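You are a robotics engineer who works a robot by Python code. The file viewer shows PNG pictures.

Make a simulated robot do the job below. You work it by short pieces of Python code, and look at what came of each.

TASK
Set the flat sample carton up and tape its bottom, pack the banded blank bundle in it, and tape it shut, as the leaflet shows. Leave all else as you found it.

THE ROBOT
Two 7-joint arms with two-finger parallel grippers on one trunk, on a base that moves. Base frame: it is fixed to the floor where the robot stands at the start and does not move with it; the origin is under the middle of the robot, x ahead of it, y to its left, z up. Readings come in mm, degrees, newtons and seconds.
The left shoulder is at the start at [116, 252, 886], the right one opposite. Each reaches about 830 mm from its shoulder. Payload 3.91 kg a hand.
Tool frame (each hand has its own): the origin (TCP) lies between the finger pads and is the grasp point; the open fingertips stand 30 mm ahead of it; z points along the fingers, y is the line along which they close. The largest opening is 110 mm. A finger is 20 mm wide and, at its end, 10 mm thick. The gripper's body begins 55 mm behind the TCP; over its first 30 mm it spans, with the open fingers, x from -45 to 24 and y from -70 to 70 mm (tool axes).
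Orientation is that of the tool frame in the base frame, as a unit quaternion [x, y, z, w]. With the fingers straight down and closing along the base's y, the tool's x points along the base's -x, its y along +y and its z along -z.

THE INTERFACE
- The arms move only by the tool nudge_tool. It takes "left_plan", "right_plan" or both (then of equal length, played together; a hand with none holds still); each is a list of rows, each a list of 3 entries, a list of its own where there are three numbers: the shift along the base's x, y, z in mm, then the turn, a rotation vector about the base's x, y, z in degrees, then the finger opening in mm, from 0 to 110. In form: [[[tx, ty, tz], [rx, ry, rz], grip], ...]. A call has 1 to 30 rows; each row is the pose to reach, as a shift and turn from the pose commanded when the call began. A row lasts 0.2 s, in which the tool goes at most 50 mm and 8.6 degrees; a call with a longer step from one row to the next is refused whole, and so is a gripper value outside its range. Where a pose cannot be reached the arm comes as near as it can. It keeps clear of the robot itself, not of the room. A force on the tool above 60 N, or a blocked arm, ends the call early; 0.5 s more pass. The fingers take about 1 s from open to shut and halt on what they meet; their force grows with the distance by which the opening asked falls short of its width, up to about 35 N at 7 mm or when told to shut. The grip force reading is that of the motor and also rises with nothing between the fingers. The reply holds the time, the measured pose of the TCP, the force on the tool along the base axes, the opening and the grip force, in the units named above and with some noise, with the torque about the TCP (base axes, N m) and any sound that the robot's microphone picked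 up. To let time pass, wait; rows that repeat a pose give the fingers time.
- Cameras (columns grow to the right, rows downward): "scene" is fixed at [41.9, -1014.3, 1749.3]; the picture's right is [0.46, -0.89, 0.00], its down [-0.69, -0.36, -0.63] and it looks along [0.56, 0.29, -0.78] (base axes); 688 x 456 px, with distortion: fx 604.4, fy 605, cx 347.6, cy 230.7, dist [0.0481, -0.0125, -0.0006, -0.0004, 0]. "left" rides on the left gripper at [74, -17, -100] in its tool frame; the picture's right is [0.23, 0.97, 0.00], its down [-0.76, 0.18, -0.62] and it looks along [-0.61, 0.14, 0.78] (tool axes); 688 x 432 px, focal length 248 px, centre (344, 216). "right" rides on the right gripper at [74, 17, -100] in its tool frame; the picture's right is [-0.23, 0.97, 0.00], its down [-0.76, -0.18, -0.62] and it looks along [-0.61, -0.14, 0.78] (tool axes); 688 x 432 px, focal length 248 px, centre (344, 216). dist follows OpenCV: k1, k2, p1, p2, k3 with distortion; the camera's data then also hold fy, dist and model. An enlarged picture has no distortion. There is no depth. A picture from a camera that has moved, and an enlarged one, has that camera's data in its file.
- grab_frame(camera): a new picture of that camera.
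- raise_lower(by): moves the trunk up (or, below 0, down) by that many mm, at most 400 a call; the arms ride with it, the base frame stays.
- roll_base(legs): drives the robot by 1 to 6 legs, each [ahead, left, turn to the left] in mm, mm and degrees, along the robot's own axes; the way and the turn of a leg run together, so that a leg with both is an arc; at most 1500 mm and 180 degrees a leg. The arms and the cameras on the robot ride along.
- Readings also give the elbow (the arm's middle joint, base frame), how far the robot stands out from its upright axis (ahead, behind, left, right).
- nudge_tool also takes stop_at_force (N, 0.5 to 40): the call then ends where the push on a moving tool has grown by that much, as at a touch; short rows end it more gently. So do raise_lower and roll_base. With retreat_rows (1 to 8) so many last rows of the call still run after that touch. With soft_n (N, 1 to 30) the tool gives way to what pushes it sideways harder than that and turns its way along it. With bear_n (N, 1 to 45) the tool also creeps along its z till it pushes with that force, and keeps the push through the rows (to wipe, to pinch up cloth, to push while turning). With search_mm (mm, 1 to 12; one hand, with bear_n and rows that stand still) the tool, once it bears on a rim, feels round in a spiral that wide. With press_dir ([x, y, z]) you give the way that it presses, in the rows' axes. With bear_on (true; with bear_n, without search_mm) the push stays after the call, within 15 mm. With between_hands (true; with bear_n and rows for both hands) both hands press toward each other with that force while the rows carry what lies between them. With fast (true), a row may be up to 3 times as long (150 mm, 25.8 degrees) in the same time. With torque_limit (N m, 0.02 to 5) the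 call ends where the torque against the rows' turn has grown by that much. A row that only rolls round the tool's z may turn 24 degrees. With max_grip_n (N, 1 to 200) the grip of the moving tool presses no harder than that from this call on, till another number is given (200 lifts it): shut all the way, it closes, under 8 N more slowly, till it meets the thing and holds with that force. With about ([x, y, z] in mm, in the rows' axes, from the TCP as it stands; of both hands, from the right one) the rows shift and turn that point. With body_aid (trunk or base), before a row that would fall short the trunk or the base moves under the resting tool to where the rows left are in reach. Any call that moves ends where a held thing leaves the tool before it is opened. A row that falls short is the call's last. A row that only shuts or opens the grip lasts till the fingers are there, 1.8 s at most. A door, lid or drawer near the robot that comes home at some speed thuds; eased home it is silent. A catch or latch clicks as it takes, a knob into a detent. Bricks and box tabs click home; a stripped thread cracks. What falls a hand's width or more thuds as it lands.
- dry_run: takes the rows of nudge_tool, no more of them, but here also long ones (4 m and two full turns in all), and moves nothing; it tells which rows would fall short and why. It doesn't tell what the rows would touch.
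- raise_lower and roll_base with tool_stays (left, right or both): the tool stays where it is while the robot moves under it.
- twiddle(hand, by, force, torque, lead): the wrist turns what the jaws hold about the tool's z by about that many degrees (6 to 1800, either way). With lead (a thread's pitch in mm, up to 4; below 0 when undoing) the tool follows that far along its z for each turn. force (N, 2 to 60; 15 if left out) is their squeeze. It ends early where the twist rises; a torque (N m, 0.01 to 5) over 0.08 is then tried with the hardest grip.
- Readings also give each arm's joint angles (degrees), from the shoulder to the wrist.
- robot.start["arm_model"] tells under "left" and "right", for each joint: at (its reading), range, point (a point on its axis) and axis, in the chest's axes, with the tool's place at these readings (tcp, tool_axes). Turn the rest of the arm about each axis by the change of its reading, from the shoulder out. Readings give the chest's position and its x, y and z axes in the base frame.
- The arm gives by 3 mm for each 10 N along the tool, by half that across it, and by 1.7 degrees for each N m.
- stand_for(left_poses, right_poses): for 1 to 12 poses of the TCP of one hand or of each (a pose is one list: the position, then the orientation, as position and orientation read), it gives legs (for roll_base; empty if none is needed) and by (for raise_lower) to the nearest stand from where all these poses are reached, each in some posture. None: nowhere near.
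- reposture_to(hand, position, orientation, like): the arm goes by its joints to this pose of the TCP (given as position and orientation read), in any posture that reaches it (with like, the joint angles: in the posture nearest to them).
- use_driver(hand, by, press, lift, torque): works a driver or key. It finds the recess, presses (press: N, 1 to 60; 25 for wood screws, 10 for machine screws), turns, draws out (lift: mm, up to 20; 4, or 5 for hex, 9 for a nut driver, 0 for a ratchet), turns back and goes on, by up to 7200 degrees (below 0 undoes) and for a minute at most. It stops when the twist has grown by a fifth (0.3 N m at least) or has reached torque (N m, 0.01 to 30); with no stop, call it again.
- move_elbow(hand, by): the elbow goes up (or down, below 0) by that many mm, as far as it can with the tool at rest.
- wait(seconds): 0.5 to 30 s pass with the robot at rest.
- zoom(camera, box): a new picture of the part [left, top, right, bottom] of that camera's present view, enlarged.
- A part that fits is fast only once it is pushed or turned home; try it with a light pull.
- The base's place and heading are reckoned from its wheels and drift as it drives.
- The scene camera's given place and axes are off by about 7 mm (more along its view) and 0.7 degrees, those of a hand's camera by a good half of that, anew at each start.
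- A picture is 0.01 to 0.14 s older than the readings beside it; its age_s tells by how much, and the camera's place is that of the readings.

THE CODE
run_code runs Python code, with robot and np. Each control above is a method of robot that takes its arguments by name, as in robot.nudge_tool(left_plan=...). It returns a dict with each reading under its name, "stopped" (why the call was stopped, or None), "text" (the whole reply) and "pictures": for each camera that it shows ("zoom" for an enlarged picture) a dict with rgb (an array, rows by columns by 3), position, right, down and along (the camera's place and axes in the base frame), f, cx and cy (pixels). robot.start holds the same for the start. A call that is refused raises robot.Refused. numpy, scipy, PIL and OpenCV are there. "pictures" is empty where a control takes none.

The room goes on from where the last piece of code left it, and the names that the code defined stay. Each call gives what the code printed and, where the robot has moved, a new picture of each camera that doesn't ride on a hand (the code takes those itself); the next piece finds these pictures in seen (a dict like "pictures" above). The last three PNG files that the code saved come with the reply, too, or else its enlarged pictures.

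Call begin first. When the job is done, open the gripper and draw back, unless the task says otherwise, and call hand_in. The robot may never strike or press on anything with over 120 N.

Request:
begin()

```text
The code runs in /workdir/runs/start0.
clock: 0.0
left_position: [382.4, 319.7, 975.6]
left_orientation: [-0.001, 1.0, -0.001, 0.0]
left_wrist_force: [0.3, -0.4, -0.6]
left_torque: [-0.01, 0.0, 0.04]
left_width: 109.9
left_grip_force: 0.1
left_joint angles: [46.3, 132.9, 26.6, 115.8, -38.3, 93.4, -143.5]
left_elbow: [125.9, 487.8, 1122.2]
right_position: [352.3, -456.3, 999.1]
right_orientation: [0.0, 1.0, 0.001, 0.0]
right_wrist_force: [-1.3, -0.2, 0.1]
right_torque: [0.02, 0.0, 0.05]
right_width: 110.2
right_grip_force: 0.1
right_joint angles: [59.7, 115.9, 18.5, 105.9, 127.7, -115.1, 24.8]
right_elbow: [96.8, -547.0, 1042.2]
trunk travel left (down, up): [-150.0, 364.0]
robot x, y, heading: [3.6, 3.5, -0.2]
stands out: [434.0, 324.0, 568.0, 624.0]
chest position: [102.2, -0.6, 899.6]
chest axes: [[0.7435, 0.0, -0.6687], [0.0, 1.0, 0.0], [0.6687, 0.0, 0.7435]]
at 0 s; pictures: scene
```

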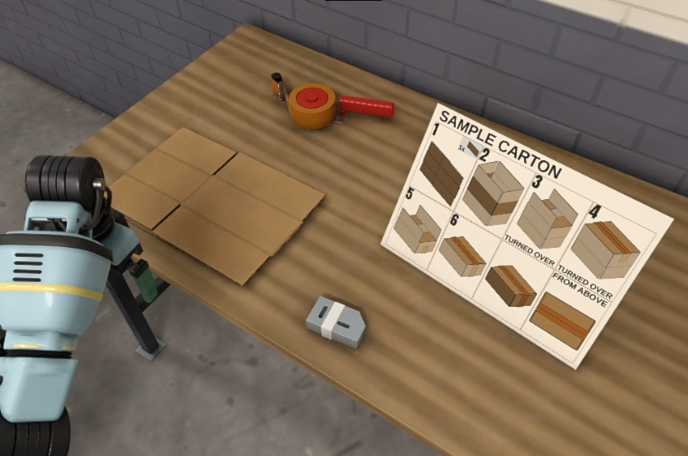

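```python
from PIL import Image
import json
def save(p,name):
    Image.fromarray(np.asarray(p['rgb']).astype('uint8')).save(name)
def z(cam,box,name):
    r=robot.zoom(camera=cam,box=box); p=r['pictures']['zoom']; save(p,name); return p
a=z('scene',[380,95,540,260],'a.png')
b=z('scene',[510,150,680,310],'b.png')
c=z('scene',[380,190,620,380],'c.png')
print({k:v for k,v in a.items() if k!='rgb'}, a['rgb'].shape)
print({k:v for k,v in robot.start.items() if k not in('pictures',)})
print({k:v for k,v in robot.start['pictures']['scene'].items() if k!='rgb'})
```

```text
{'position': array([   41.9, -1014.3,  1749.3]), 'right': array([ 0.4609, -0.8874,  0.    ]), 'down': array([-0.6887, -0.3577, -0.6307]), 'along': array([ 0.5597,  0.2907, -0.7761]), 'f': 1662.7, 'cx': 36.0, 'cy': 371.8, 'age_s': 0.034} (452, 688, 3)
{'stopped': None, 'text': 'clock: 0.0\nleft_position: [382.4, 319.7, 975.6]\nleft_orientation: [-0.001, 1.0, -0.001, 0.0]\nleft_wrist_force: [0.3, -0.4, -0.6]\nleft_torque: [-0.01, 0.0, 0.04]\nleft_width: 109.9\nleft_grip_force: 0.1\nleft_joint angles: [46.3, 132.9, 26.6, 115.8, -38.3, 93.4, -143.5]\nleft_elbow: [125.9, 487.8, 1122.2]\nright_position: [352.3, -456.3, 999.1]\nright_orientation: [0.0, 1.0, 0.001, 0.0]\nright_wrist_force: [-1.3, -0.2, 0.1]\nright_torque: [0.02, 0.0, 0.05]\nright_width: 110.2\nright_grip_force: 0.1\nright_joint angles: [59.7, 115.9, 18.5, 105.9, 127.7, -115.1, 24.8]\nright_elbow: [96.8, -547.0, 1042.2]\ntrunk travel left (down, up): [-150.0, 364.0]\nrobot x, y, heading: [3.6, 3.5, -0.2]\nstands out: [434.0, 324.0, 568.0, 624.0]\nchest position: [102.2, -0.6, 899.6]\nchest axes: [[0.7435, 0.0, -0.6687], [0.0, 1.0, 0.0], [0.6687, 0.0, 0.7435]]', 'clock': 0.0, 'left_position': [382.4, 319.7, 975.6], 'left_orientation': [-0.001, 1.0, -0.001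, 0.0], 'left_wrist_force': [0.3, -0.4, -0.6], 'left_torque': [-0.01, 0.0, 0.04], 'left_width': 109.9, 'left_grip_force': 0.1, 'left_joint angles': [46.3, 132.9, 26.6, 115.8, -38.3, 93.4, -143.5], 'left_elbow': [125.9, 487.8, 1122.2], 'right_position': [352.3, -456.3, 999.1], 'right_orientation': [0.0, 1.0, 0.001, 0.0], 'right_wrist_force': [-1.3, -0.2, 0.1], 'right_torque': [0.02, 0.0, 0.05], 'right_width': 110.2, 'right_grip_force': 0.1, 'right_joint angles': [59.7, 115.9, 18.5, 105.9, 127.7, -115.1, 24.8], 'right_elbow': [96.8, -547.0, 1042.2], 'trunk travel left (down, up)': [-150.0, 364.0], 'robot x, y, heading': [3.6, 3.5, -0.2], 'stands out': [434.0, 324.0, 568.0, 624.0], 'chest position': [102.2, -0.6, 899.6], 'chest axes': [[0.7435, 0.0, -0.6687], [0.0, 1.0, 0.0], [0.6687, 0.0, 0.7435]], 'arm_model': {'left': {'at': [46.29, 132.94, 26.58, 115.79, -38.34, 93.35, -143.51], 'range': [[-66.0, 170.0], [-23.0, 147.0], [-147.0, 147.0], [2.0, 144.0], [-164.0, 164.0], [-115.0, 115.0], [-172.0, 172.0]], 'point': [[20.0, 182.0, 0.0], [20.0, 252.0, 0.0], [-29.2, 325.1, 47.0], [-132.5, 486.5, 182.9], [-86.0, 444.0, 264.1], [30.4, 320.1, 385.5], [67.3, 320.1, 344.6]], 'axis': [[0.0, -1.0, 0.0], [0.691, 0.0, 0.7229], [0.4925, -0.732, -0.4708], [0.7824, 0.6093, -0.1289], [-0.5574, 0.5929, -0.5811], [0.4414, 0.8045, 0.3974], [-0.6694, 0.0003, 0.7429]], 'slides': [False, False, False, False, False, False, False], 'tcp': [157.6, 320.1, 244.3], 'tool_axes': [[-0.7429, -0.0009, -0.6693], [-0.0005, 1.0, -0.0008], [0.6694, -0.0003, -0.7429]]}, 'right': {'at': [59.66, 115.93, 18.49, 105.89, 127.7, -115.12, 24.76], 'range': [[-66.0, 170.0], [-23.0, 147.0], [-147.0, 147.0], [2.0, 144.0], [-164.0, 164.0], [-115.0, 115.0], [-172.0, 172.0]], 'point': [[20.0, -182.0, 0.0], [20.0, -252.0, 0.0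], [-17.7, -341.8, 22.1], [-98.6, -547.1, 102.4], [-75.4, -534.6, 201.7], [-7.0, -455.4, 382.5], [29.8, -455.4, 341.6]], 'axis': [[0.0, -1.0, 0.0], [-0.5051, 0.0, -0.863], [-0.3774, -0.8993, 0.2209], [-0.8963, 0.4147, 0.1572], [0.3273, 0.3795, 0.8653], [0.3113, -0.908, 0.2805], [0.6689, -0.0003, -0.7434]], 'slides': [False, False, False, False, False, False, False], 'tcp': [120.1, -455.4, 241.2], 'tool_axes': [[-0.7434, -0.0001, -0.6689], [0.0001, 1.0, -0.0003], [0.6689, -0.0003, -0.7434]]}}}
{'position': array([   41.9, -1014.3,  1749.3]), 'right': array([ 0.4609, -0.8874,  0.    ]), 'down': array([-0.6887, -0.3577, -0.6307]), 'along': array([ 0.5597,  0.2907, -0.7761]), 'f': 604.4, 'cx': 347.6, 'cy': 230.7, 'fy': 605.0, 'dist': array([ 0.0481, -0.0125, -0.0006, -0.0004,  0.    ]), 'model': 'radial', 'age_s': 0.034}
at 0 s; pictures: a.png, b.png, c.png
```

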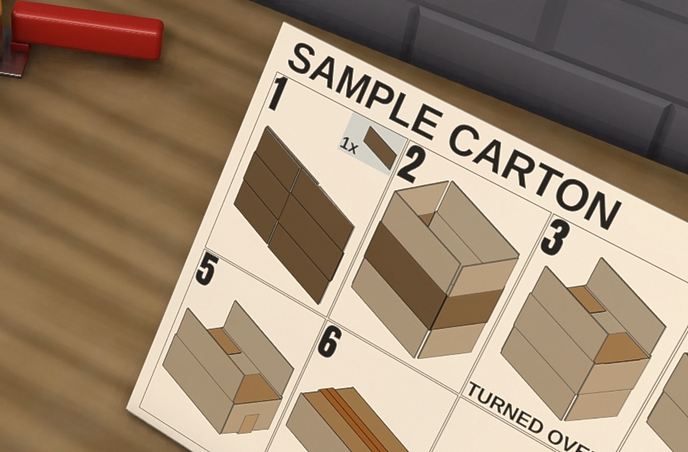

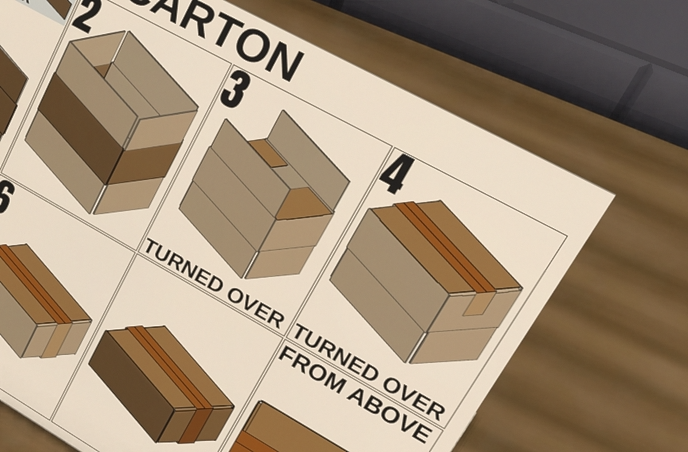

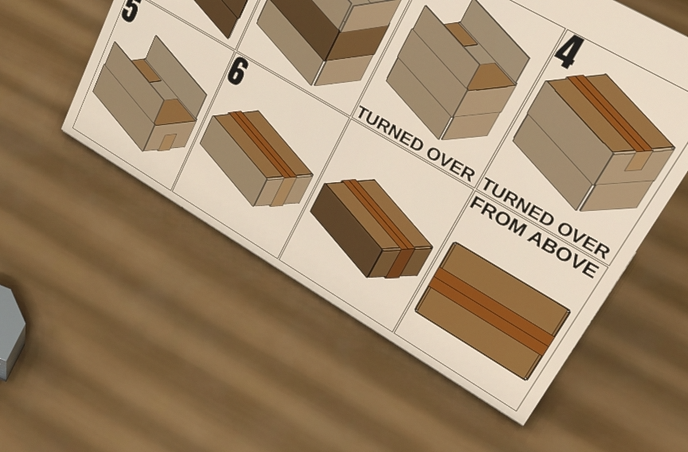

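```python
a=z('scene',[100,115,340,295],'a.png')
b=z('scene',[260,55,405,145],'b.png')
c=z('scene',[280,280,400,360],'c.png')
```

```text
at 0 s; pictures: a.png, b.png, c.png
```

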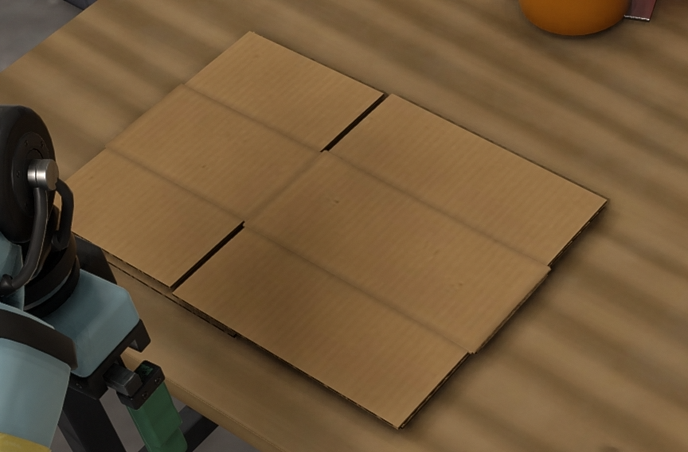

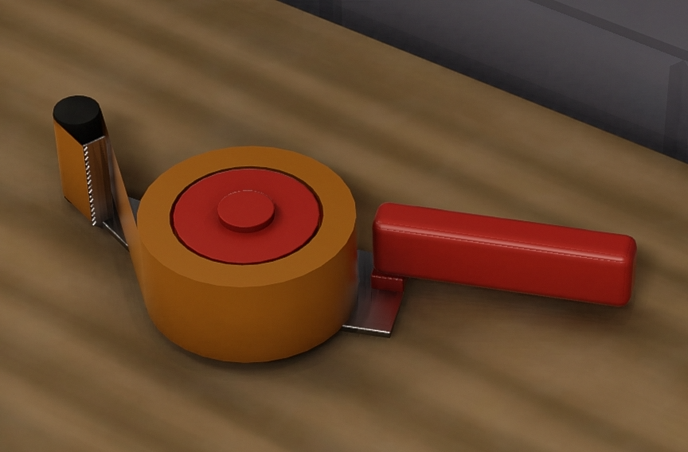

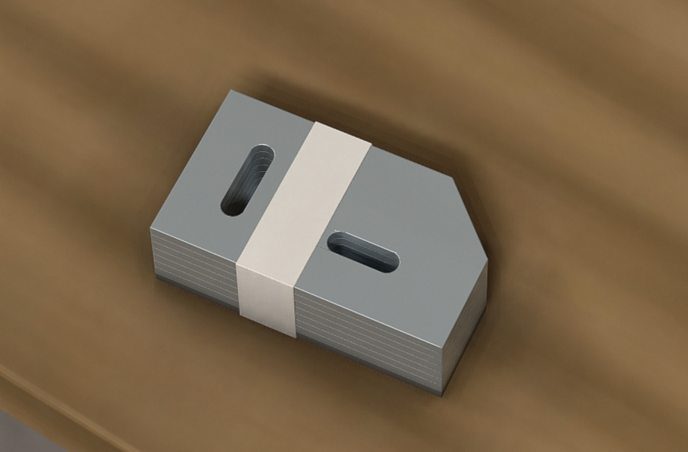

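```python
def g(cam,name=None):
    p=robot.grab_frame(camera=cam)['pictures'][cam]
    if name: save(p,name)
    return p
L=g('left','a.png');R=g('right','b.png')
print({k:v for k,v in L.items() if k!='rgb'})
import time
```

```text
{'position': array([ 308. ,  302.6, 1076.7]), 'right': array([-0.2284,  0.9735,  0.0015]), 'down': array([0.76  , 0.1773, 0.6253]), 'along': array([ 0.6085,  0.1438, -0.7804]), 'f': 247.5, 'cx': 344.0, 'cy': 216.0, 'age_s': 0.034}
at 0 s; pictures: a.png, b.png
```

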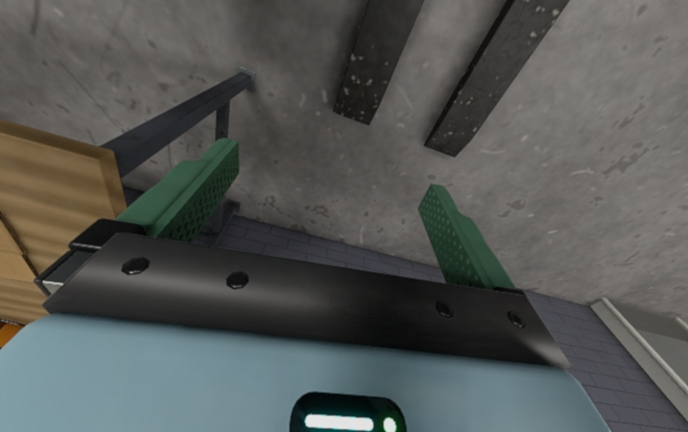

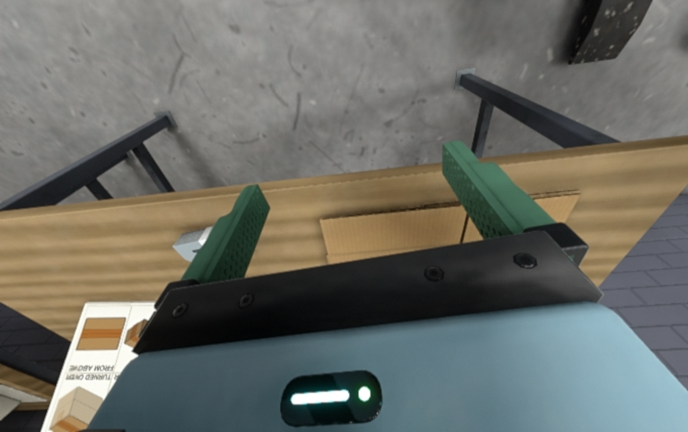

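```python
import cv2
from scipy.spatial.transform import Rotation as Rot
np.set_printoptions(precision=1,suppress=True,linewidth=160)
def ray(p,u,v):
    fy=p.get('fy',p['f'])
    if 'dist' in p and p['dist'] is not None:
        K=np.array([[p['f'],0,p['cx']],[0,fy,p['cy']],[0,0,1.]])
        x,y=cv2.undistortPoints(np.array([[[u,v]]],float),K,np.array(p['dist'],float))[0,0]
    else:
        x,y=(u-p['cx'])/p['f'],(v-p['cy'])/fy
    d=np.array(p['along'])+x*np.array(p['right'])+y*np.array(p['down'])
    return np.array(p['position'],float),d/np.linalg.norm(d)
def onz(p,u,v,zz):
    o,d=ray(p,u,v); return o+d*(zz-o[2])/d[2]
def onplane(p,u,v,pt,n):
    o,d=ray(p,u,v); n=np.array(n,float); return o+d*((np.array(pt)-o)@n)/(d@n)
def tri(*obs):
    A=np.zeros((3,3));b=np.zeros(3);rs=[ray(*o) for o in obs]
    for o,d in rs:
        M=np.eye(3)-np.outer(d,d);A+=M;b+=M@o
    X=np.linalg.solve(A,b)
    return X,[round(float(np.linalg.norm(np.cross(X-o,d))),1) for o,d in rs]
def proj(p,X):
    X=np.array(X,float)-p['position'];c=np.array([X@p['right'],X@p['down'],X@p['along']])
    fy=p.get('fy',p['f'])
    if 'dist' in p and p['dist'] is not None:
        K=np.array([[p['f'],0,p['cx']],[0,fy,p['cy']],[0,0,1.]])
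        return cv2.projectPoints(c[None],np.zeros(3),np.zeros(3),K,np.array(p['dist'],float))[0][0,0]
    return np.array([p['cx']+p['f']*c[0]/c[2],p['cy']+fy*c[1]/c[2]])
S0=robot.start['pictures']['scene']
print(tri((a,400,428),(R,320,219)))
print(tri((a,173,291),(R,465,206)))
for nm,uv in dict(A=(251,31),B=(384,94),C=(390,93),D=(608,199),E=(550,267),F=(470,353),G=(400,428),H=(173,291),I=(244,224),J=(326,151),K=(184,84),L=(108,148)).items():
    print(nm,onz(a,*uv,760))
zz=z('right',[300,170,600,270],'a.png')
```

```text
(array([ 526.3, -536.2,  779.4]), [2.0, 2.0])
(array([ 549.2, -302.9,  785.8]), [3.5, 3.5])
A [ 859.3 -138.8  760. ]
B [ 845.3 -303.1  760. ]
C [ 849.1 -307.4  760. ]
D [ 825.2 -553.1  760. ]
E [ 734.1 -547.   760. ]
F [ 625.4 -535.2  760. ]
G [ 538.2 -525.5  760. ]
H [ 565.9 -280.2  760. ]
I [ 653.8 -286.8  760. ]
J [ 759.2 -298.4  760. ]
K [ 769.9 -128.5  760. ]
L [ 671.3 -120.9  760. ]
at 0 s; pictures: a.png
```

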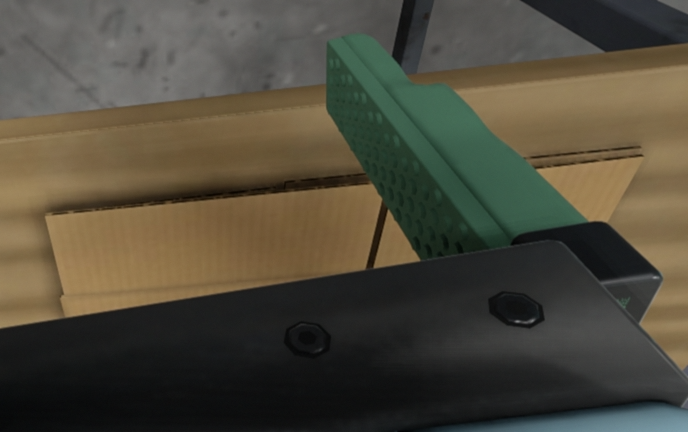

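```python
ST={'r':robot.start}
GR={'left':110.,'right':110.}
def upd(r):
    if 'left_position' in r: ST['r']=r
    return r
def pos(h): return np.array(ST['r'][h+'_position'],float)
def ori(h): return Rot.from_quat(ST['r'][h+'_orientation'])
def frc(h): return np.array(ST['r'][h+'_wrist_force'],float)
def show(r=None,hs=('left','right')):
    r=r or ST['r']
    print('t',r['clock'],'stopped:',r['stopped'],'base',r['robot x, y, heading'],'chest',r['chest position'])
    for h in hs:
        M=Rot.from_quat(r[h+'_orientation']).as_matrix()
        print(' ',h,r[h+'_position'],'z',np.round(M[:,2],2).tolist(),'y',np.round(M[:,1],2).tolist(),'F',r[h+'_wrist_force'],'T',r[h+'_torque'],'w',r[h+'_width'],'gf',r[h+'_grip_force'])
        print('    q',r[h+'_joint angles'],'elb',r[h+'_elbow'])
    extra(r)
def extra(r):
    known=('clock','left_','right_','trunk travel','robot x','stands out','chest ')
    for l in r['text'].split('\n'):
        if l.strip() and not l.startswith(known): print('  >>',l)
def RZY(zv,yv):
    zv=np.array(zv,float);zv/=np.linalg.norm(zv);yv=np.array(yv,float);yv-=zv*(yv@zv);yv/=np.linalg.norm(yv)
    return Rot.from_matrix(np.c_[np.cross(yv,zv),yv,zv])
DOWN=RZY([0,0,-1],[0,1,0])
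def rv(*v): return Rot.from_rotvec(np.array(v,float),degrees=True)
for nm,uv in dict(tcorner=(246,25),tedge1=(158,243),tedge2=(450,456),tleft=(70,152),back=(688,192),bundle=(336,322),roll=(312,105),handle=(393,114),roller=(278,96),leafA=(381,244),leafB=(577,369)).items():
    print(nm,onz(S0,*uv,775))
r=upd(robot.raise_lower(by=250)); show()
print(r['chest axes'],r['stands out'],r['trunk travel left (down, up)'])
```

```text
tcorner [1279.2  -46.4  775. ]
tedge1 [ 538.2 -322.1  775. ]
tedge2 [  411.1 -1005.6   775. ]
tleft [657.1  23.  775. ]
back [ 1178.7 -1252.5   775. ]
bundle [ 541.8 -730.5  775. ]
roll [1061.4 -384.9  775. ]
handle [1123.4 -578.3  775. ]
roller [1052.1 -291.6  775. ]
leafA [ 744.9 -725.9  775. ]
leafB [  653.5 -1146.3   775. ]
t 3.7 stopped: None base [3.6, 3.5, -0.2] chest [46.2, -0.2, 1143.6]
  left [381.0, 321.0, 1224.7] z [0.0, -0.0, -1.0] y [0.0, 1.0, -0.0] F [-0.3, 0.1, -0.3] T [-0.04, 0.01, -0.04] w 109.9 gf 0.0
    q [15.9, 130.7, 39.5, 107.0, -44.6, 97.0, -141.4] elb [132.5, 493.4, 1356.3]
  right [352.6, -455.2, 1247.9] z [-0.0, 0.0, -1.0] y [0.0, 1.0, 0.0] F [-0.9, 0.1, -0.2] T [0.01, 0.0, 0.03] w 110.2 gf 0.0
    q [33.0, 123.5, 19.9, 98.0, 128.7, -107.6, 18.5] elb [75.4, -524.2, 1327.5]
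[[0.8905, 0.0, -0.4549], [0.0, 1.0, 0.0], [0.4549, 0.0, 0.8905]] [434.0, 292.0, 573.0, 600.0] [-400.0, 114.0]
at 4 s; pictures: scene
```

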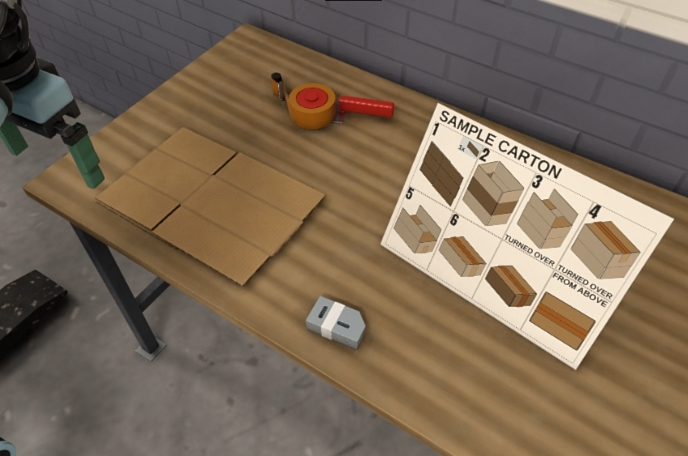

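```python
S1=seen['scene']
for nm,uv in dict(corner=(24,189),e2=(240,310),e3=(452,452)).items(): print(nm,onz(S1,*uv,775))
for nm,uv in dict(leg=(150,350),bar1=(35,272),bar2=(67,292),bar3=(0,350)).items(): print(nm,onz(S1,*uv,0),onz(S1,*uv,80))
for nm,uv in dict(b1=(335,110),b2=(370,124),b3=(425,146),b4=(456,156),leg=(246,78)).items(): print(nm,onz(L,*uv,0),onz(L,*uv,80))
for nm,uv in dict(b1=(572,64),b2=(617,60),leg=(465,78),leg2=(163,120)).items(): print(nm,onz(R,*uv,0),onz(R,*uv,80))
L1=g('left','a.png');R1=g('right','b.png')
c=z('scene',[85,115,335,295],'c.png')
```

```text
corner [524.1  27.1 775. ]
e2 [ 481.9 -558.7  775. ]
e3 [  418.5 -1006.1   775. ]
leg [576.7 -25.1   0. ] [552.3 -70.4  80. ]
bar1 [635.2 523.7   0. ] [608.1 453.4  80. ]
bar2 [622.8 366.3   0. ] [596.3 303.1  80. ]
bar3 [363.1 394.    0. ] [348.4 329.6  80. ]
b1 [607.2 335.9   0. ] [585.  333.5  80. ]
b2 [629.1 494.2   0. ] [605.2 479.9  80. ]
b3 [666.8 766.5   0. ] [640.1 732.1  80. ]
b4 [679.  928.5   0. ] [651.4 882.   80. ]
leg [570.3 -22.    0. ] [550.8   2.2  80. ]
b1 [607.8 377.1   0. ] [583.8 317.7  80. ]
b2 [632.1 538.3   0. ] [606.4 467.2  80. ]
leg [564.4 -16.7   0. ] [543.6 -47.3  80. ]
leg2 [  435.  -1280.7     0. ] [  423.6 -1219.4    80. ]
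at 4 s; pictures: a.png, b.png, c.png
```

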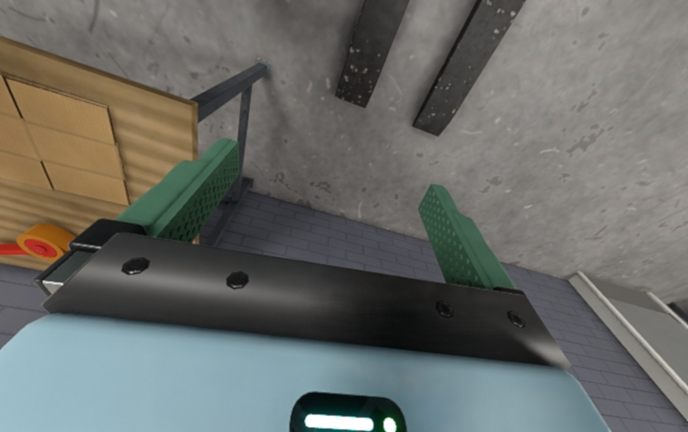

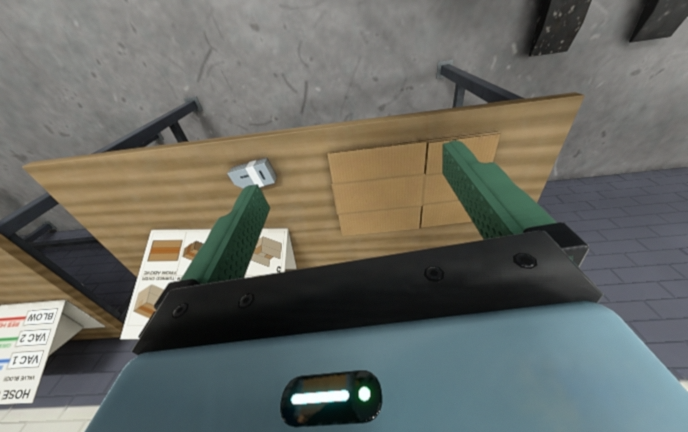

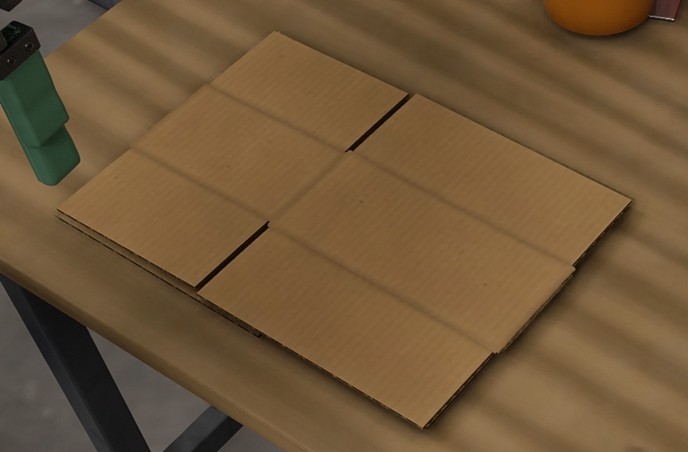

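```python
from scipy.spatial.transform import Slerp
def interp(p0,R0,wps,step=40,astep=7):
    """wps: list of (p,R); returns list of (p,R) rows"""
    out=[]
    for p,Rr in wps:
        p=np.array(p,float)
        dv=(Rr*R0.inv()).as_rotvec(degrees=True)
        n=max(1,int(np.ceil(max(np.linalg.norm(p-p0)/step,np.linalg.norm(dv)/astep))))
        for i in range(1,n+1):
            out.append((p0+(p-p0)*i/n,Rot.from_rotvec(dv*i/n,degrees=True)*R0))
        p0,R0=p,Rr
    return out
CMD={}
def cmd(h):
    return CMD.get(h) or (pos(h),ori(h))
def rel(h,rows,grip):
    p0,R0=cmd(h)
    return [[[float(x) for x in (p-p0)],[float(x) for x in (Rr*R0.inv()).as_rotvec(degrees=True)],float(grip)] for p,Rr in rows]
def play(left=None,right=None,gl=None,gr=None,quiet=False,**kw):
    """left/right: lists of absolute (p,R) rows"""
    if gl is not None: GR['left']=gl
    if gr is not None: GR['right']=gr
    n=max(len(left or []),len(right or []))
    rows={}
    for h,rw in (('left',left),('right',right)):
        if rw: rows[h]=list(rw)+[rw[-1]]*(n-len(rw))
    for i in range(0,n,30):
        args={h+'_plan':rel(h,rw[i:i+30],GR[h]) for h,rw in rows.items()}
        r=upd(robot.nudge_tool(**args,**kw))
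        for h,rw in rows.items():
            p,Rr=rw[i:i+30][-1]
            err=np.linalg.norm(pos(h)-p); aerr=np.degrees((ori(h)*Rr.inv()).magnitude())
            if r['stopped'] or 'bear_n' in kw or 'soft_n' in kw or err>12 or aerr>5 or 'short' in r['text']:
                CMD.pop(h,None)
                if not r['stopped'] and (err>12 or aerr>5) and 'bear_n' not in kw: print('!! off',h,round(err,1),round(aerr,1))
            else: CMD[h]=(p,Rr)
        if r['stopped']:
            CMD.clear() if 'force' in str(r['stopped']) and False else None
            break
    if not quiet: show(r,tuple(rows))
    return r
def mv(h,p=None,Rr=None,grip=None,step=40,astep=7,via=(),hold=0,**kw):
    p0,R0=cmd(h)
    wps=list(via)+[(p0 if p is None else p,R0 if Rr is None else Rr)]
    rows=interp(p0,R0,wps,step,astep); rows+= [rows[-1]]*hold
    return play(**{h:rows,'g'+h[0]:grip},**kw)
def mv2(pl=None,Rl=None,pr=None,Rr=None,gl=None,gr=None,step=40,astep=7,hold=0,**kw):
    tg={}
    for h,p,Q in (('left',pl,Rl),('right',pr,Rr)):
        p0,R0=cmd(h); tg[h]=(p0,R0,p0 if p is None else np.array(p,float),R0 if Q is None else Q)
    n=max(len(interp(t[0],t[1],[(t[2],t[3])],step,astep)) for t in tg.values())
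    rows={}
    for h,(p0,R0,p,Q) in tg.items():
        dv=(Q*R0.inv()).as_rotvec()
        rows[h]=[(p0+(p-p0)*i/n,Rot.from_rotvec(dv*i/n)*R0) for i in range(1,n+1)]
        rows[h]+=[rows[h][-1]]*hold
    return play(left=rows['left'],right=rows['right'],gl=gl,gr=gr,**kw)
def grip(h,w,n=3,**kw): return mv(h,grip=w,hold=n-1,**kw)
def other(fn,**kw):
    r=upd(getattr(robot,fn)(**kw)); CMD.clear(); show(r); return r
r=mv2(pl=[250,330,1150],Rl=DOWN,pr=[250,-380,1150],Rr=DOWN)
print(r['stands out'])
print(r['text'])
g('left','a.png');g('right','b.png');
```

```text
t 5.2 stopped: None base [3.6, 3.5, -0.2] chest [46.1, 0.4, 1146.4]
  left [251.0, 329.7, 1149.2] z [0.01, -0.0, -1.0] y [0.0, 1.0, -0.0] F [-0.5, -1.3, 0.0] T [0.05, 0.01, 0.03] w 109.9 gf 0.2
    q [36.3, 107.3, 32.4, 137.9, -46.5, 102.2, -123.4] elb [68.1, 565.9, 1253.4]
  right [249.7, -377.3, 1148.0] z [0.0, -0.0, -1.0] y [0.0, 1.0, 0.0] F [0.0, 0.0, 0.2] T [-0.02, 0.0, -0.02] w 110.2 gf 0.1
    q [61.9, 118.6, -2.1, 134.7, 131.9, -96.6, 37.6] elb [-2.0, -547.6, 1283.2]
  >> left joints allow a turn about the tool's z of: [50.0, -320.0]
  >> right joints allow a turn about the tool's z of: [150.0, -220.0]
[352.0, 291.0, 641.0, 626.0]
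clock: 5.2
left_position: [251.0, 329.7, 1149.2]
left_orientation: [0.0, 1.0, -0.001, 0.003]
left_wrist_force: [-0.5, -1.3, 0.0]
left_torque: [0.05, 0.01, 0.03]
left_width: 109.9
left_grip_force: 0.2
left_joint angles: [36.3, 107.3, 32.4, 137.9, -46.5, 102.2, -123.4]
left_elbow: [68.1, 565.9, 1253.4]
right_position: [249.7, -377.3, 1148.0]
right_orientation: [0.001, 1.0, 0.0, 0.001]
right_wrist_force: [0.0, 0.0, 0.2]
right_torque: [-0.02, 0.0, -0.02]
right_width: 110.2
right_grip_force: 0.1
right_joint angles: [61.9, 118.6, -2.1, 134.7, 131.9, -96.6, 37.6]
right_elbow: [-2.0, -547.6, 1283.2]
left joints allow a turn about the tool's z of: [50.0, -320.0]
right joints allow a turn about the tool's z of: [150.0, -220.0]
trunk travel left (down, up): [-400.0, 114.0]
robot x, y, heading: [3.6, 3.5, -0.2]
stands out: [352.0, 291.0, 641.0, 626.0]
chest position: [46.1, 0.4, 1146.4]
chest axes: [[0.8928, 0.0, -0.4504], [0.0, 1.0, -0.0001], [0.4504, 0.0, 0.8928]]
at 5 s; pictures: scene, a.png, b.png
```

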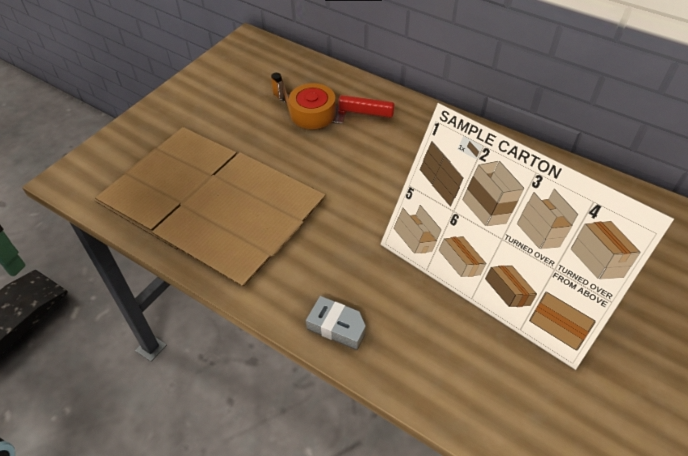

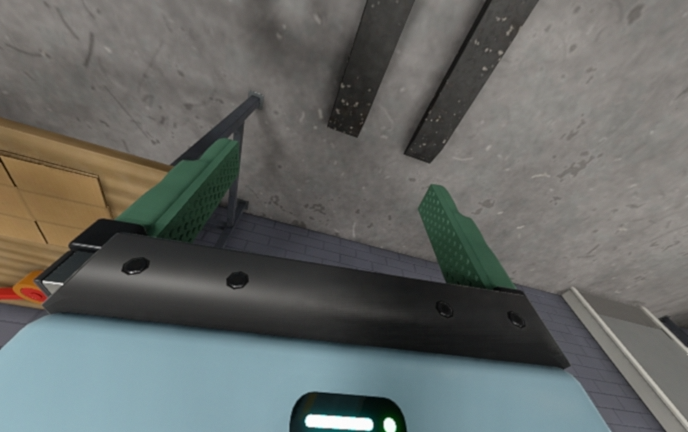

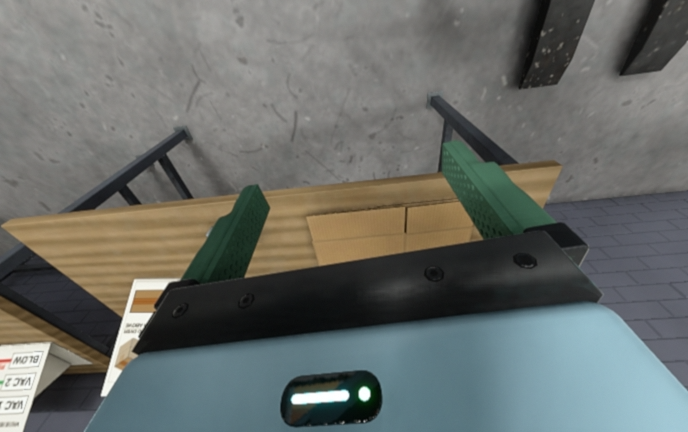

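```python
r=mv('right',[280,-420,1150],rv(-35,0,0)*rv(0,0,-100)*DOWN)
g('right','a.png')
r=mv('right',[300,-330,1150],rv(0,35,0)*rv(0,0,0)*DOWN)
g('right','b.png');
```

```text
t 8.5 stopped: None base [3.6, 3.5, -0.2] chest [46.2, 0.5, 1144.6]
  right [279.3, -419.3, 1151.1] z [0.0, -0.58, -0.82] y [0.98, -0.14, 0.1] F [0.1, 0.1, 0.6] T [0.01, -0.02, 0.0] w 110.2 gf 0.0
    q [41.3, 135.1, 8.7, 138.9, 111.4, -96.3, 141.6] elb [32.4, -481.5, 1372.4]
  >> right joints allow a turn about the tool's z of: [30.0, -320.0]
t 12.4 stopped: None base [3.6, 3.5, -0.2] chest [46.2, 0.4, 1144.6]
  right [301.0, -330.1, 1149.3] z [-0.57, -0.0, -0.82] y [-0.0, 1.0, 0.0] F [0.2, 0.1, -0.8] T [-0.03, 0.02, -0.03] w 110.2 gf 0.1
    q [6.9, 126.4, 33.8, 115.6, 147.6, -109.7, 42.9] elb [162.2, -508.7, 1323.1]
  >> right joints allow a turn about the tool's z of: [150.0, -220.0]
at 12 s; pictures: scene, a.png, b.png
```

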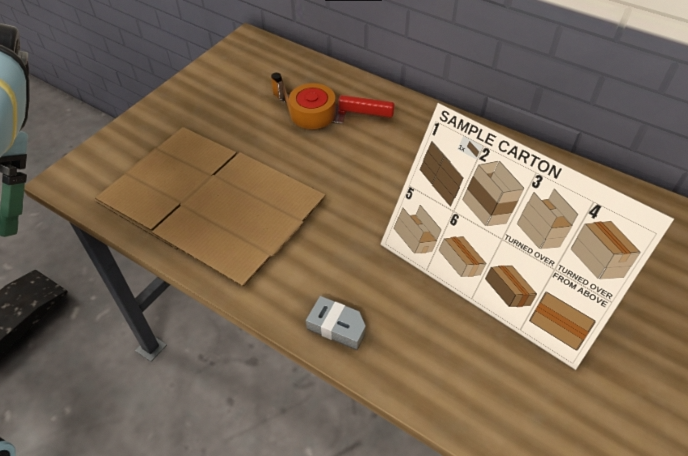

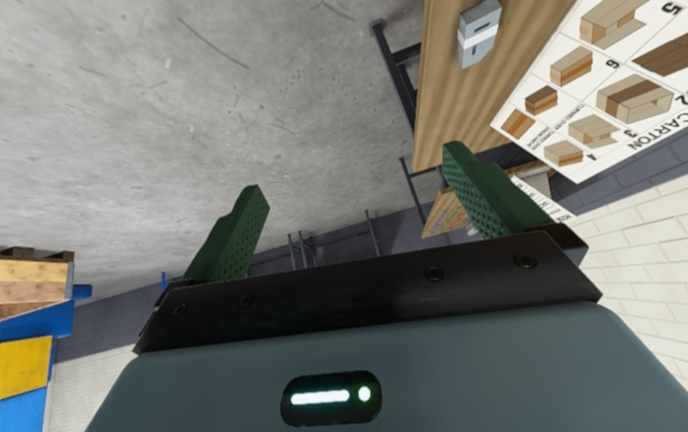

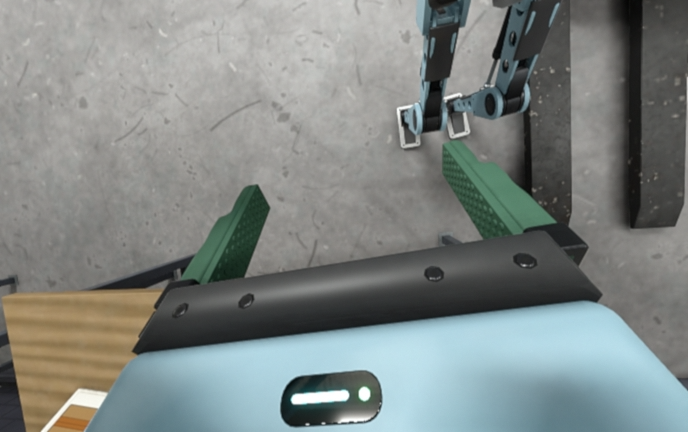

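```python
r=mv2(pl=[330,280,1150],Rl=DOWN,pr=[330,-280,1150],Rr=DOWN,quiet=True)
r=other('roll_base',legs=[[0,-290,0],[0,0,-5.5],[60,0,0]])
print(r['stands out'])
L=g('left','a.png');R=g('right','b.png');
```

```text
t 18.3 stopped: None base [61.3, -294.3, -5.6] chest [109.2, -300.0, 1145.1]
  left [421.3, -47.8, 1150.5] z [0.0, 0.0, -1.0] y [0.1, 1.0, 0.0] F [1.0, 0.2, 0.5] T [0.02, 0.03, 0.02] w 109.9 gf 0.1
    q [17.5, 126.7, 37.7, 127.5, -46.6, 85.5, -128.7] elb [234.9, 196.6, 1344.8]
  right [366.1, -605.8, 1152.3] z [0.0, -0.0, -1.0] y [0.1, 1.0, -0.0] F [0.5, 0.7, -0.6] T [0.02, 0.0, 0.0] w 110.2 gf 0.1
    q [15.4, 125.3, 41.0, 127.4, 132.7, -87.5, 52.9] elb [139.2, -815.4, 1336.0]
[385.0, 290.0, 586.0, 590.0]
at 18 s; pictures: scene, a.png, b.png
```

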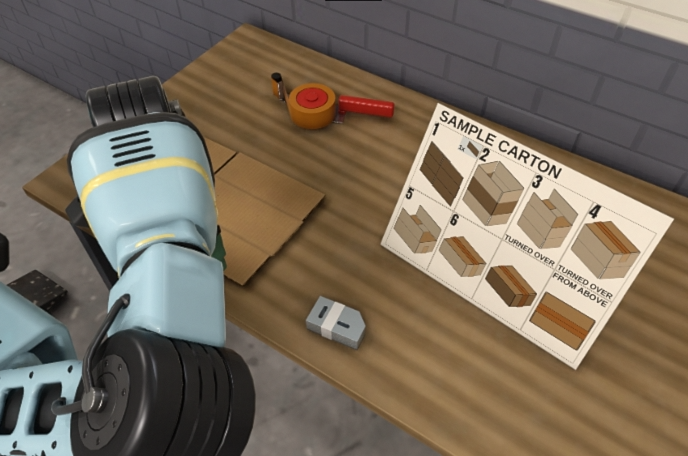

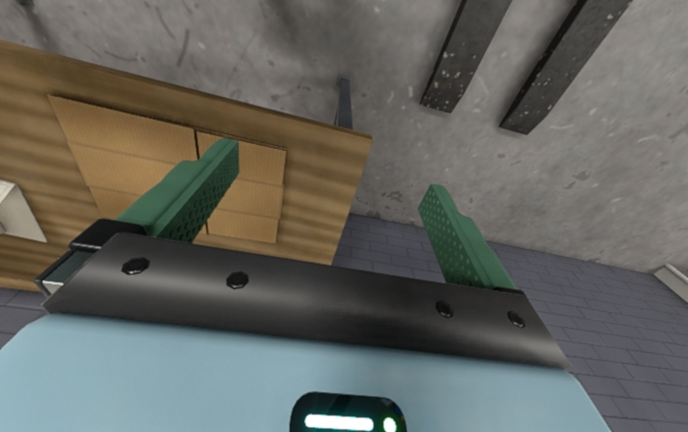

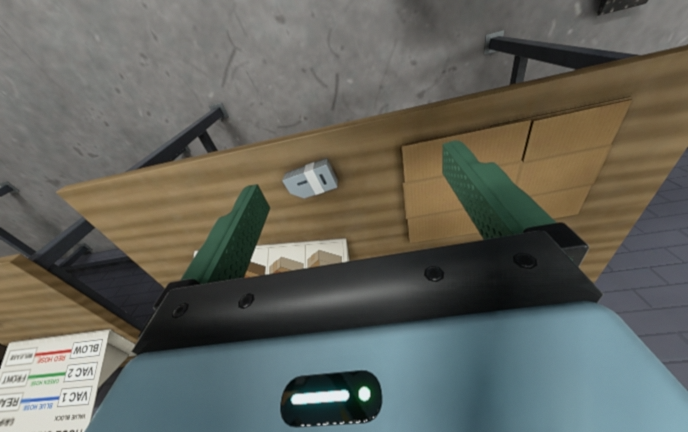

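```python
for zt in (770,780):
    print([onz(L,*uv,zt) for uv in ((372,137),(2,44))],[onz(R,*uv,zt) for uv in ((57,191),(686,49))])
print(tri((L,51,95),(R,402,146)),tri((L,286,149),(R,631,99)),tri((L,196,129),(R,531,121)))
WO=np.array([61.3,-294.3,0.]); WR=rv(0,0,-5.6)
def toW(p): return WR.inv().apply(np.array(p,float)-WO)
def toB(p): return WR.apply(np.array(p,float))+WO
def pos(h): return toW(ST['r'][h+'_position'])
def ori(h): return WR.inv()*Rot.from_quat(ST['r'][h+'_orientation'])
def frc(h): return WR.inv().apply(ST['r'][h+'_wrist_force'])
def trq(h): return WR.inv().apply(ST['r'][h+'_torque'])
def picW(p):
    q=dict(p); q['position']=toW(p['position'])
    for k in ('right','down','along'): q[k]=WR.inv().apply(np.array(p[k],float))
    return q
def g(cam,name=None):
    p=picW(robot.grab_frame(camera=cam)['pictures'][cam])
    if name: save(p,name)
    return p
def z(cam,box,name=None):
    p=picW(robot.zoom(camera=cam,box=[int(v) for v in box])['pictures']['zoom'])
    if name: save(p,name)
    return p
def rel(h,rows,grip):
    p0,R0=cmd(h)
    return [[[float(x) for x in WR.apply(p-p0)],[float(x) for x in WR.apply((Rr*R0.inv()).as_rotvec(degrees=True))],float(grip)] for p,Rr in rows]
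def f1(v,n=1): return np.round(np.array(v,float),n).tolist()
def show(r=None,hs=('left','right')):
    r=r or ST['r']
    b=r['robot x, y, heading']
    print('t',r['clock'],'stopped:',r['stopped'],'baseW',f1(toW([b[0],b[1],0])[:2]),round(b[2]+5.6,1),'chestW',f1(toW(r['chest position'])))
    for h in hs:
        M=ori(h).as_matrix()
        print(' ',h,f1(pos(h)),'z',f1(M[:,2],2),'y',f1(M[:,1],2),'F',f1(frc(h)),'T',f1(trq(h),2),'w',r[h+'_width'],'gf',r[h+'_grip_force'])
        print('    q',r[h+'_joint angles'],'elb',f1(toW(r[h+'_elbow']),0))
    extra(r)
def extra(r):
    known=('clock','left_','right_','trunk travel','robot x','stands out','chest ','left joints allow','right joints allow')
    for l in r['text'].split('\n'):
        if l.strip() and not l.startswith(known): print('  >>',l)
CMD.clear()
AM=robot.start['arm_model']
def chest():
    r=ST['r']; return toW(r['chest position']), WR.inv().as_matrix()@np.array(r['chest axes']).T
def fk(h,q,ch=None,full=False):
    m=AM[h]; c,C=ch or chest()
    Rm=np.eye(3);t=np.zeros(3);pts=[];axs=[]
    for i in range(7):
        p=np.array(m['point'][i]);a=np.array(m['axis'][i]);a=a/np.linalg.norm(a)
        pts.append(c+C@(Rm@p+t));axs.append(C@Rm@a)
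        Q=Rot.from_rotvec(a*np.radians(q[i]-m['at'][i])).as_matrix()
        t=t+Rm@(p-Q@p);Rm=Rm@Q
    P=c+C@(Rm@np.array(m['tcp'])+t); M=C@Rm@np.array(m['tool_axes']).T
    return (P,M,np.array(pts),np.array(axs)) if full else (P,M)
for h in ('left','right'):
    P,M,pts,_=fk(h,ST['r'][h+'_joint angles'],full=True); print(P,pos(h),f1(M,2),f1(ori(h).as_matrix(),2)); print(pts)
show()
```

```text
[array([519.9,  21.4, 770. ]), array([ 448.4, -595.7,  770. ])] [array([  376.5, -1309.7,   770. ]), array([509.7, -69.9, 770. ])]
[array([516.3,  19.7, 780. ]), array([ 446.3, -584.6,  780. ])] [array([  374.8, -1294.6,   780. ]), array([505.2, -80.5, 780. ])]
(array([ 512.1, -538.2,  794.3]), [1.0, 1.0]) (array([ 559.1, -144.5,  788.5]), [0.1, 0.1]) (array([ 540.3, -308. ,  793.8]), [1.2, 1.2])
[ 333.6  280.  1149.7] [ 334.2  280.5 1150.5] [[-1.0, -0.0, -0.0], [-0.0, 1.0, -0.0], [0.0, -0.0, -1.0]] [[-1.0, 0.0, 0.0], [0.0, 1.0, 0.0], [0.0, 0.0, -1.0]]
[[  66.   181.  1136.1]
 [  66.   251.  1136.1]
 [  75.7  331.1 1195. ]
 [ 124.2  506.9 1343. ]
 [ 203.5  442.8 1355.9]
 [ 333.7  280.3 1339.8]
 [ 333.8  280.2 1284.7]]
[ 332.7 -281.3 1151.8] [ 333.7 -280.3 1152.3] [[-1.0, -0.0, -0.0], [-0.0, 1.0, -0.0], [0.0, -0.0, -1.0]] [[-1.0, 0.0, 0.0], [0.0, 1.0, -0.0], [-0.0, -0.0, -1.0]]
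[[  66.1 -183.  1136.1]
 [  66.1 -253.  1136.1]
 [  77.6 -334.5 1192.6]
 [ 129.8 -513.2 1335.8]
 [ 207.1 -447.4 1351.5]
 [ 333.  -281.  1341.8]
 [ 332.9 -281.1 1286.8]]
t 18.3 stopped: None baseW [0.0, 0.0] 0.0 chestW [48.2, -1.0, 1145.1]
  left [334.2, 280.5, 1150.5] z [0.0, 0.0, -1.0] y [0.0, 1.0, 0.0] F [1.0, 0.3, 0.5] T [0.02, 0.03, 0.02] w 109.9 gf 0.1
    q [17.5, 126.7, 37.7, 127.5, -46.6, 85.5, -128.7] elb [125.0, 505.0, 1345.0]
  right [333.7, -280.3, 1152.3] z [0.0, -0.0, -1.0] y [0.0, 1.0, -0.0] F [0.4, 0.7, -0.6] T [0.02, 0.0, 0.0] w 110.2 gf 0.1
    q [15.4, 125.3, 41.0, 127.4, 132.7, -87.5, 52.9] elb [128.0, -511.0, 1336.0]
at 18 s; pictures: none, as the robot has not moved
```

```python
r=mv2(pl=[600,110,1050],Rl=rv(0,8,0)*DOWN,pr=[600,-190,1050],Rr=rv(0,8,0)*DOWN)
L=g('left','a.png');R=g('right','b.png');
```

```text
!! off left 110.6 2.8
!! off right 70.5 1.8
t 20.6 stopped: None baseW [0.1, 0.0] 0.0 chestW [46.1, 0.3, 1144.8]
  left [510.2, 164.8, 1084.1] z [-0.09, 0.0, -1.0] y [-0.0, 1.0, 0.0] F [0.3, -0.8, 0.3] T [-0.0, 0.02, 0.02] w 109.9 gf 0.1
    q [-44.7, 146.8, 87.4, 91.1, -69.9, 99.9, -120.7] elb [346.0, 404.0, 1228.0]
  right [537.7, -211.5, 1075.0] z [-0.11, 0.0, -0.99] y [0.0, 1.0, 0.0] F [0.2, -1.2, -0.2] T [0.03, 0.01, 0.01] w 110.2 gf 0.0
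    q [-32.0, 147.0, 63.9, 85.2, 120.9, -89.4, 44.8] elb [323.0, -411.0, 1276.0]
  >> left hand out of reach, approached as far as the arm can: row 7 (row 7: joint 2 at its end (1 is at the shoulder); short by 36.0 mm and 1.0 degrees)
at 21 s; pictures: scene, a.png, b.png
```

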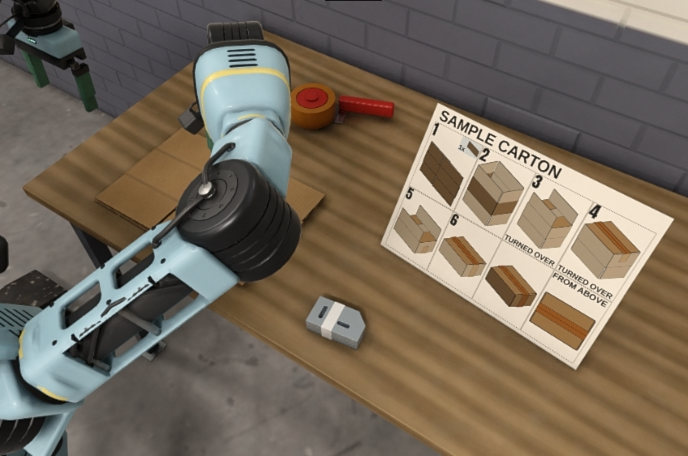

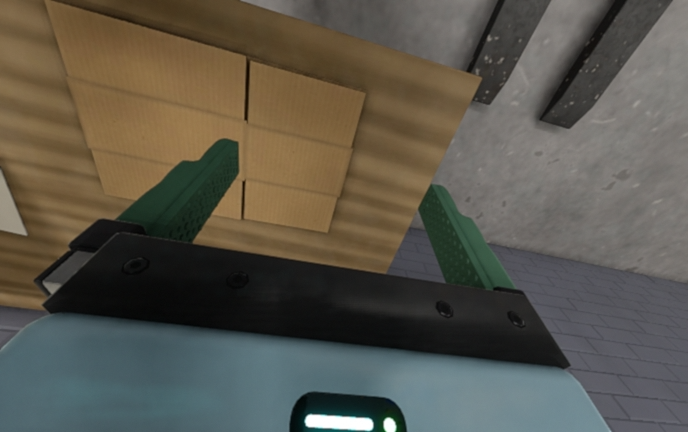

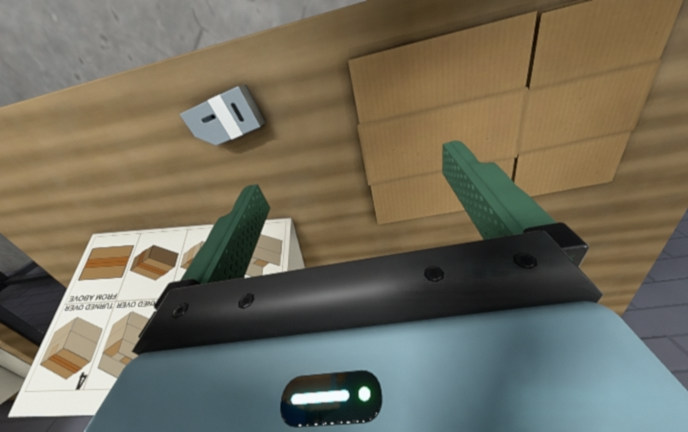

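```python
P={}
for nm,l,r_ in (('nearR',(47,1),(349,60)),('slotnear',(248,58),(539,12)),('slot_in',(246,120),(529,88)),('slot2_in',(244,181),(516,157)),('farR',(104,193),(377,223)),('farL',(328,232),(613,181)),('crease1L',(352,149),(659,60)),('crease2L',(340,197),(633,131)),('crease1R',(66,76),(358,124)),('crease2R',(88,149),(368,185))):
    P[nm]=tri((L,*l),(R,*r_)); print(nm,P[nm])
LIM={h:np.array(AM[h]['range']) for h in AM}
from scipy.optimize import least_squares
def fkfast(h,q,ch):
    m=AM[h]; c,C=ch
    Rm=np.eye(3);t=np.zeros(3);pts=np.zeros((7,3));axs=np.zeros((7,3))
    for i in range(7):
        p=_PT[h][i];a=_AX[h][i]
        pts[i]=Rm@p+t;axs[i]=Rm@a
        th=np.radians(q[i]-m['at'][i]);K=_K[h][i]
        Q=np.eye(3)+np.sin(th)*K+(1-np.cos(th))*(K@K)
        t=t+Rm@(p-Q@p);Rm=Rm@Q
    return c+C@(Rm@_TCP[h]+t),C@Rm@_TA[h],c+pts@C.T,axs@C.T
_PT={h:np.array(AM[h]['point']) for h in AM}
_AX={h:np.array(AM[h]['axis'])/np.linalg.norm(AM[h]['axis'],axis=1)[:,None] for h in AM}
_K={h:[np.array([[0,-a[2],a[1]],[a[2],0,-a[0]],[-a[1],a[0],0]]) for a in _AX[h]] for h in AM}
_TCP={h:np.array(AM[h]['tcp']) for h in AM}
_TA={h:Rot.from_matrix(np.array(AM[h]['tool_axes']).T).as_matrix() for h in AM}
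def ik(h,p,Rr,q0,ch=None,it=60,center=0.0,margin=2):
    ch=ch or chest(); q=np.array(q0,float); Mt=Rr.as_matrix(); lo=LIM[h][:,0]+margin; hi=LIM[h][:,1]-margin
    for k in range(it):
        Pp,M,pts,axs=fkfast(h,q,ch)
        e=np.r_[(p-Pp)/200,cv2.Rodrigues(Mt@M.T)[0].ravel()]
        if np.linalg.norm(e)<2e-3 and (center==0 or k>it//2): break
        J=np.r_[np.cross(axs,Pp-pts).T/200,axs.T]
        free=np.ones(7,bool)
        for _ in range(3):
            Jf=J*free
            Ji=Jf.T@np.linalg.inv(Jf@Jf.T+2e-3*np.eye(6))
            dq=Ji@e
            if center and k<=it//2:
                mid=(lo+hi)/2;u=(q-mid)/((hi-lo)/2)
                dq+=(np.eye(7)-Ji@Jf)@(-center*u**5*free)
            dq=np.degrees(dq); s=np.abs(dq).max()
            if s>15: dq*=15/s
            bad=((q+dq<lo)&(q<=lo+1e-6)|(q+dq>hi)&(q>=hi-1e-6))&free
            if not bad.any(): break
            free&=~bad
        q=np.clip(q+dq,lo,hi)
    Pp,M,pts,axs=fkfast(h,q,ch)
    return q,np.linalg.norm(p-Pp),np.degrees(np.linalg.norm(cv2.Rodrigues(Mt@M.T)[0])),pts
rng=np.random.default_rng(0)
def marg(h,q): return np.minimum(q-LIM[h][:,0],LIM[h][:,1]-q).min()
def iks(h,p,Rr,n=30,ch=None,pr=True):
    out=[]
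    for i in range(n):
        q0=rng.uniform(LIM[h][:,0],LIM[h][:,1])
        q,e,ea,pts=ik(h,np.array(p,float),Rr,q0,ch,it=80,center=0.3)
        if e<2 and ea<1 and not any(np.abs(q-o[0]).max()<25 for o in out): out.append((q,pts[3]))
    out.sort(key=lambda o:-marg(h,o[0]))
    if pr:
        for q,el in out: print('   ',f1(q,0),'elb',f1(el,0),'m',round(marg(h,q)))
    return out
iks('left',[600,110,900],DOWN);print();iks('right',[600,-110,900],DOWN);
```

```text
nearR (array([ 477.6, -198.9,  798.8]), [0.0, 0.0])
slotnear (array([481.6,  32.4, 797.4]), [0.0, 0.0])
slot_in (array([563.2,  32. , 799.9]), [1.1, 1.1])
slot2_in (array([665. ,  29.8, 797.3]), [1.5, 1.5])
farR (array([ 739.2, -203.5,  801.9]), [1.2, 1.2])
farL (array([745.5, 193.5, 792.9]), [1.6, 1.6])
crease1L (array([571.6, 199.3, 787.9]), [1.5, 1.5])
crease2L (array([664.7, 200. , 788.1]), [1.3, 1.3])
crease1R (array([ 558.3, -203.2,  801.4]), [0.1, 0.1])
crease2R (array([ 660.1, -206.1,  801.3]), [1.3, 1.3])
    [115.0, 19.0, -96.0, 71.0, -89.0, 84.0, -128.0] elb [388.0, 332.0, 1124.0] m 31
    [112.0, 19.0, -90.0, 71.0, 86.0, -87.0, 52.0] elb [387.0, 333.0, 1107.0] m 28

    [116.0, 19.0, -97.0, 71.0, -88.0, 83.0, -128.0] elb [388.0, -332.0, 1127.0] m 32
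    [111.0, 19.0, -89.0, 71.0, 85.0, -88.0, 52.0] elb [387.0, -333.0, 1106.0] m 27
at 21 s; pictures: none, as the robot has not moved
```

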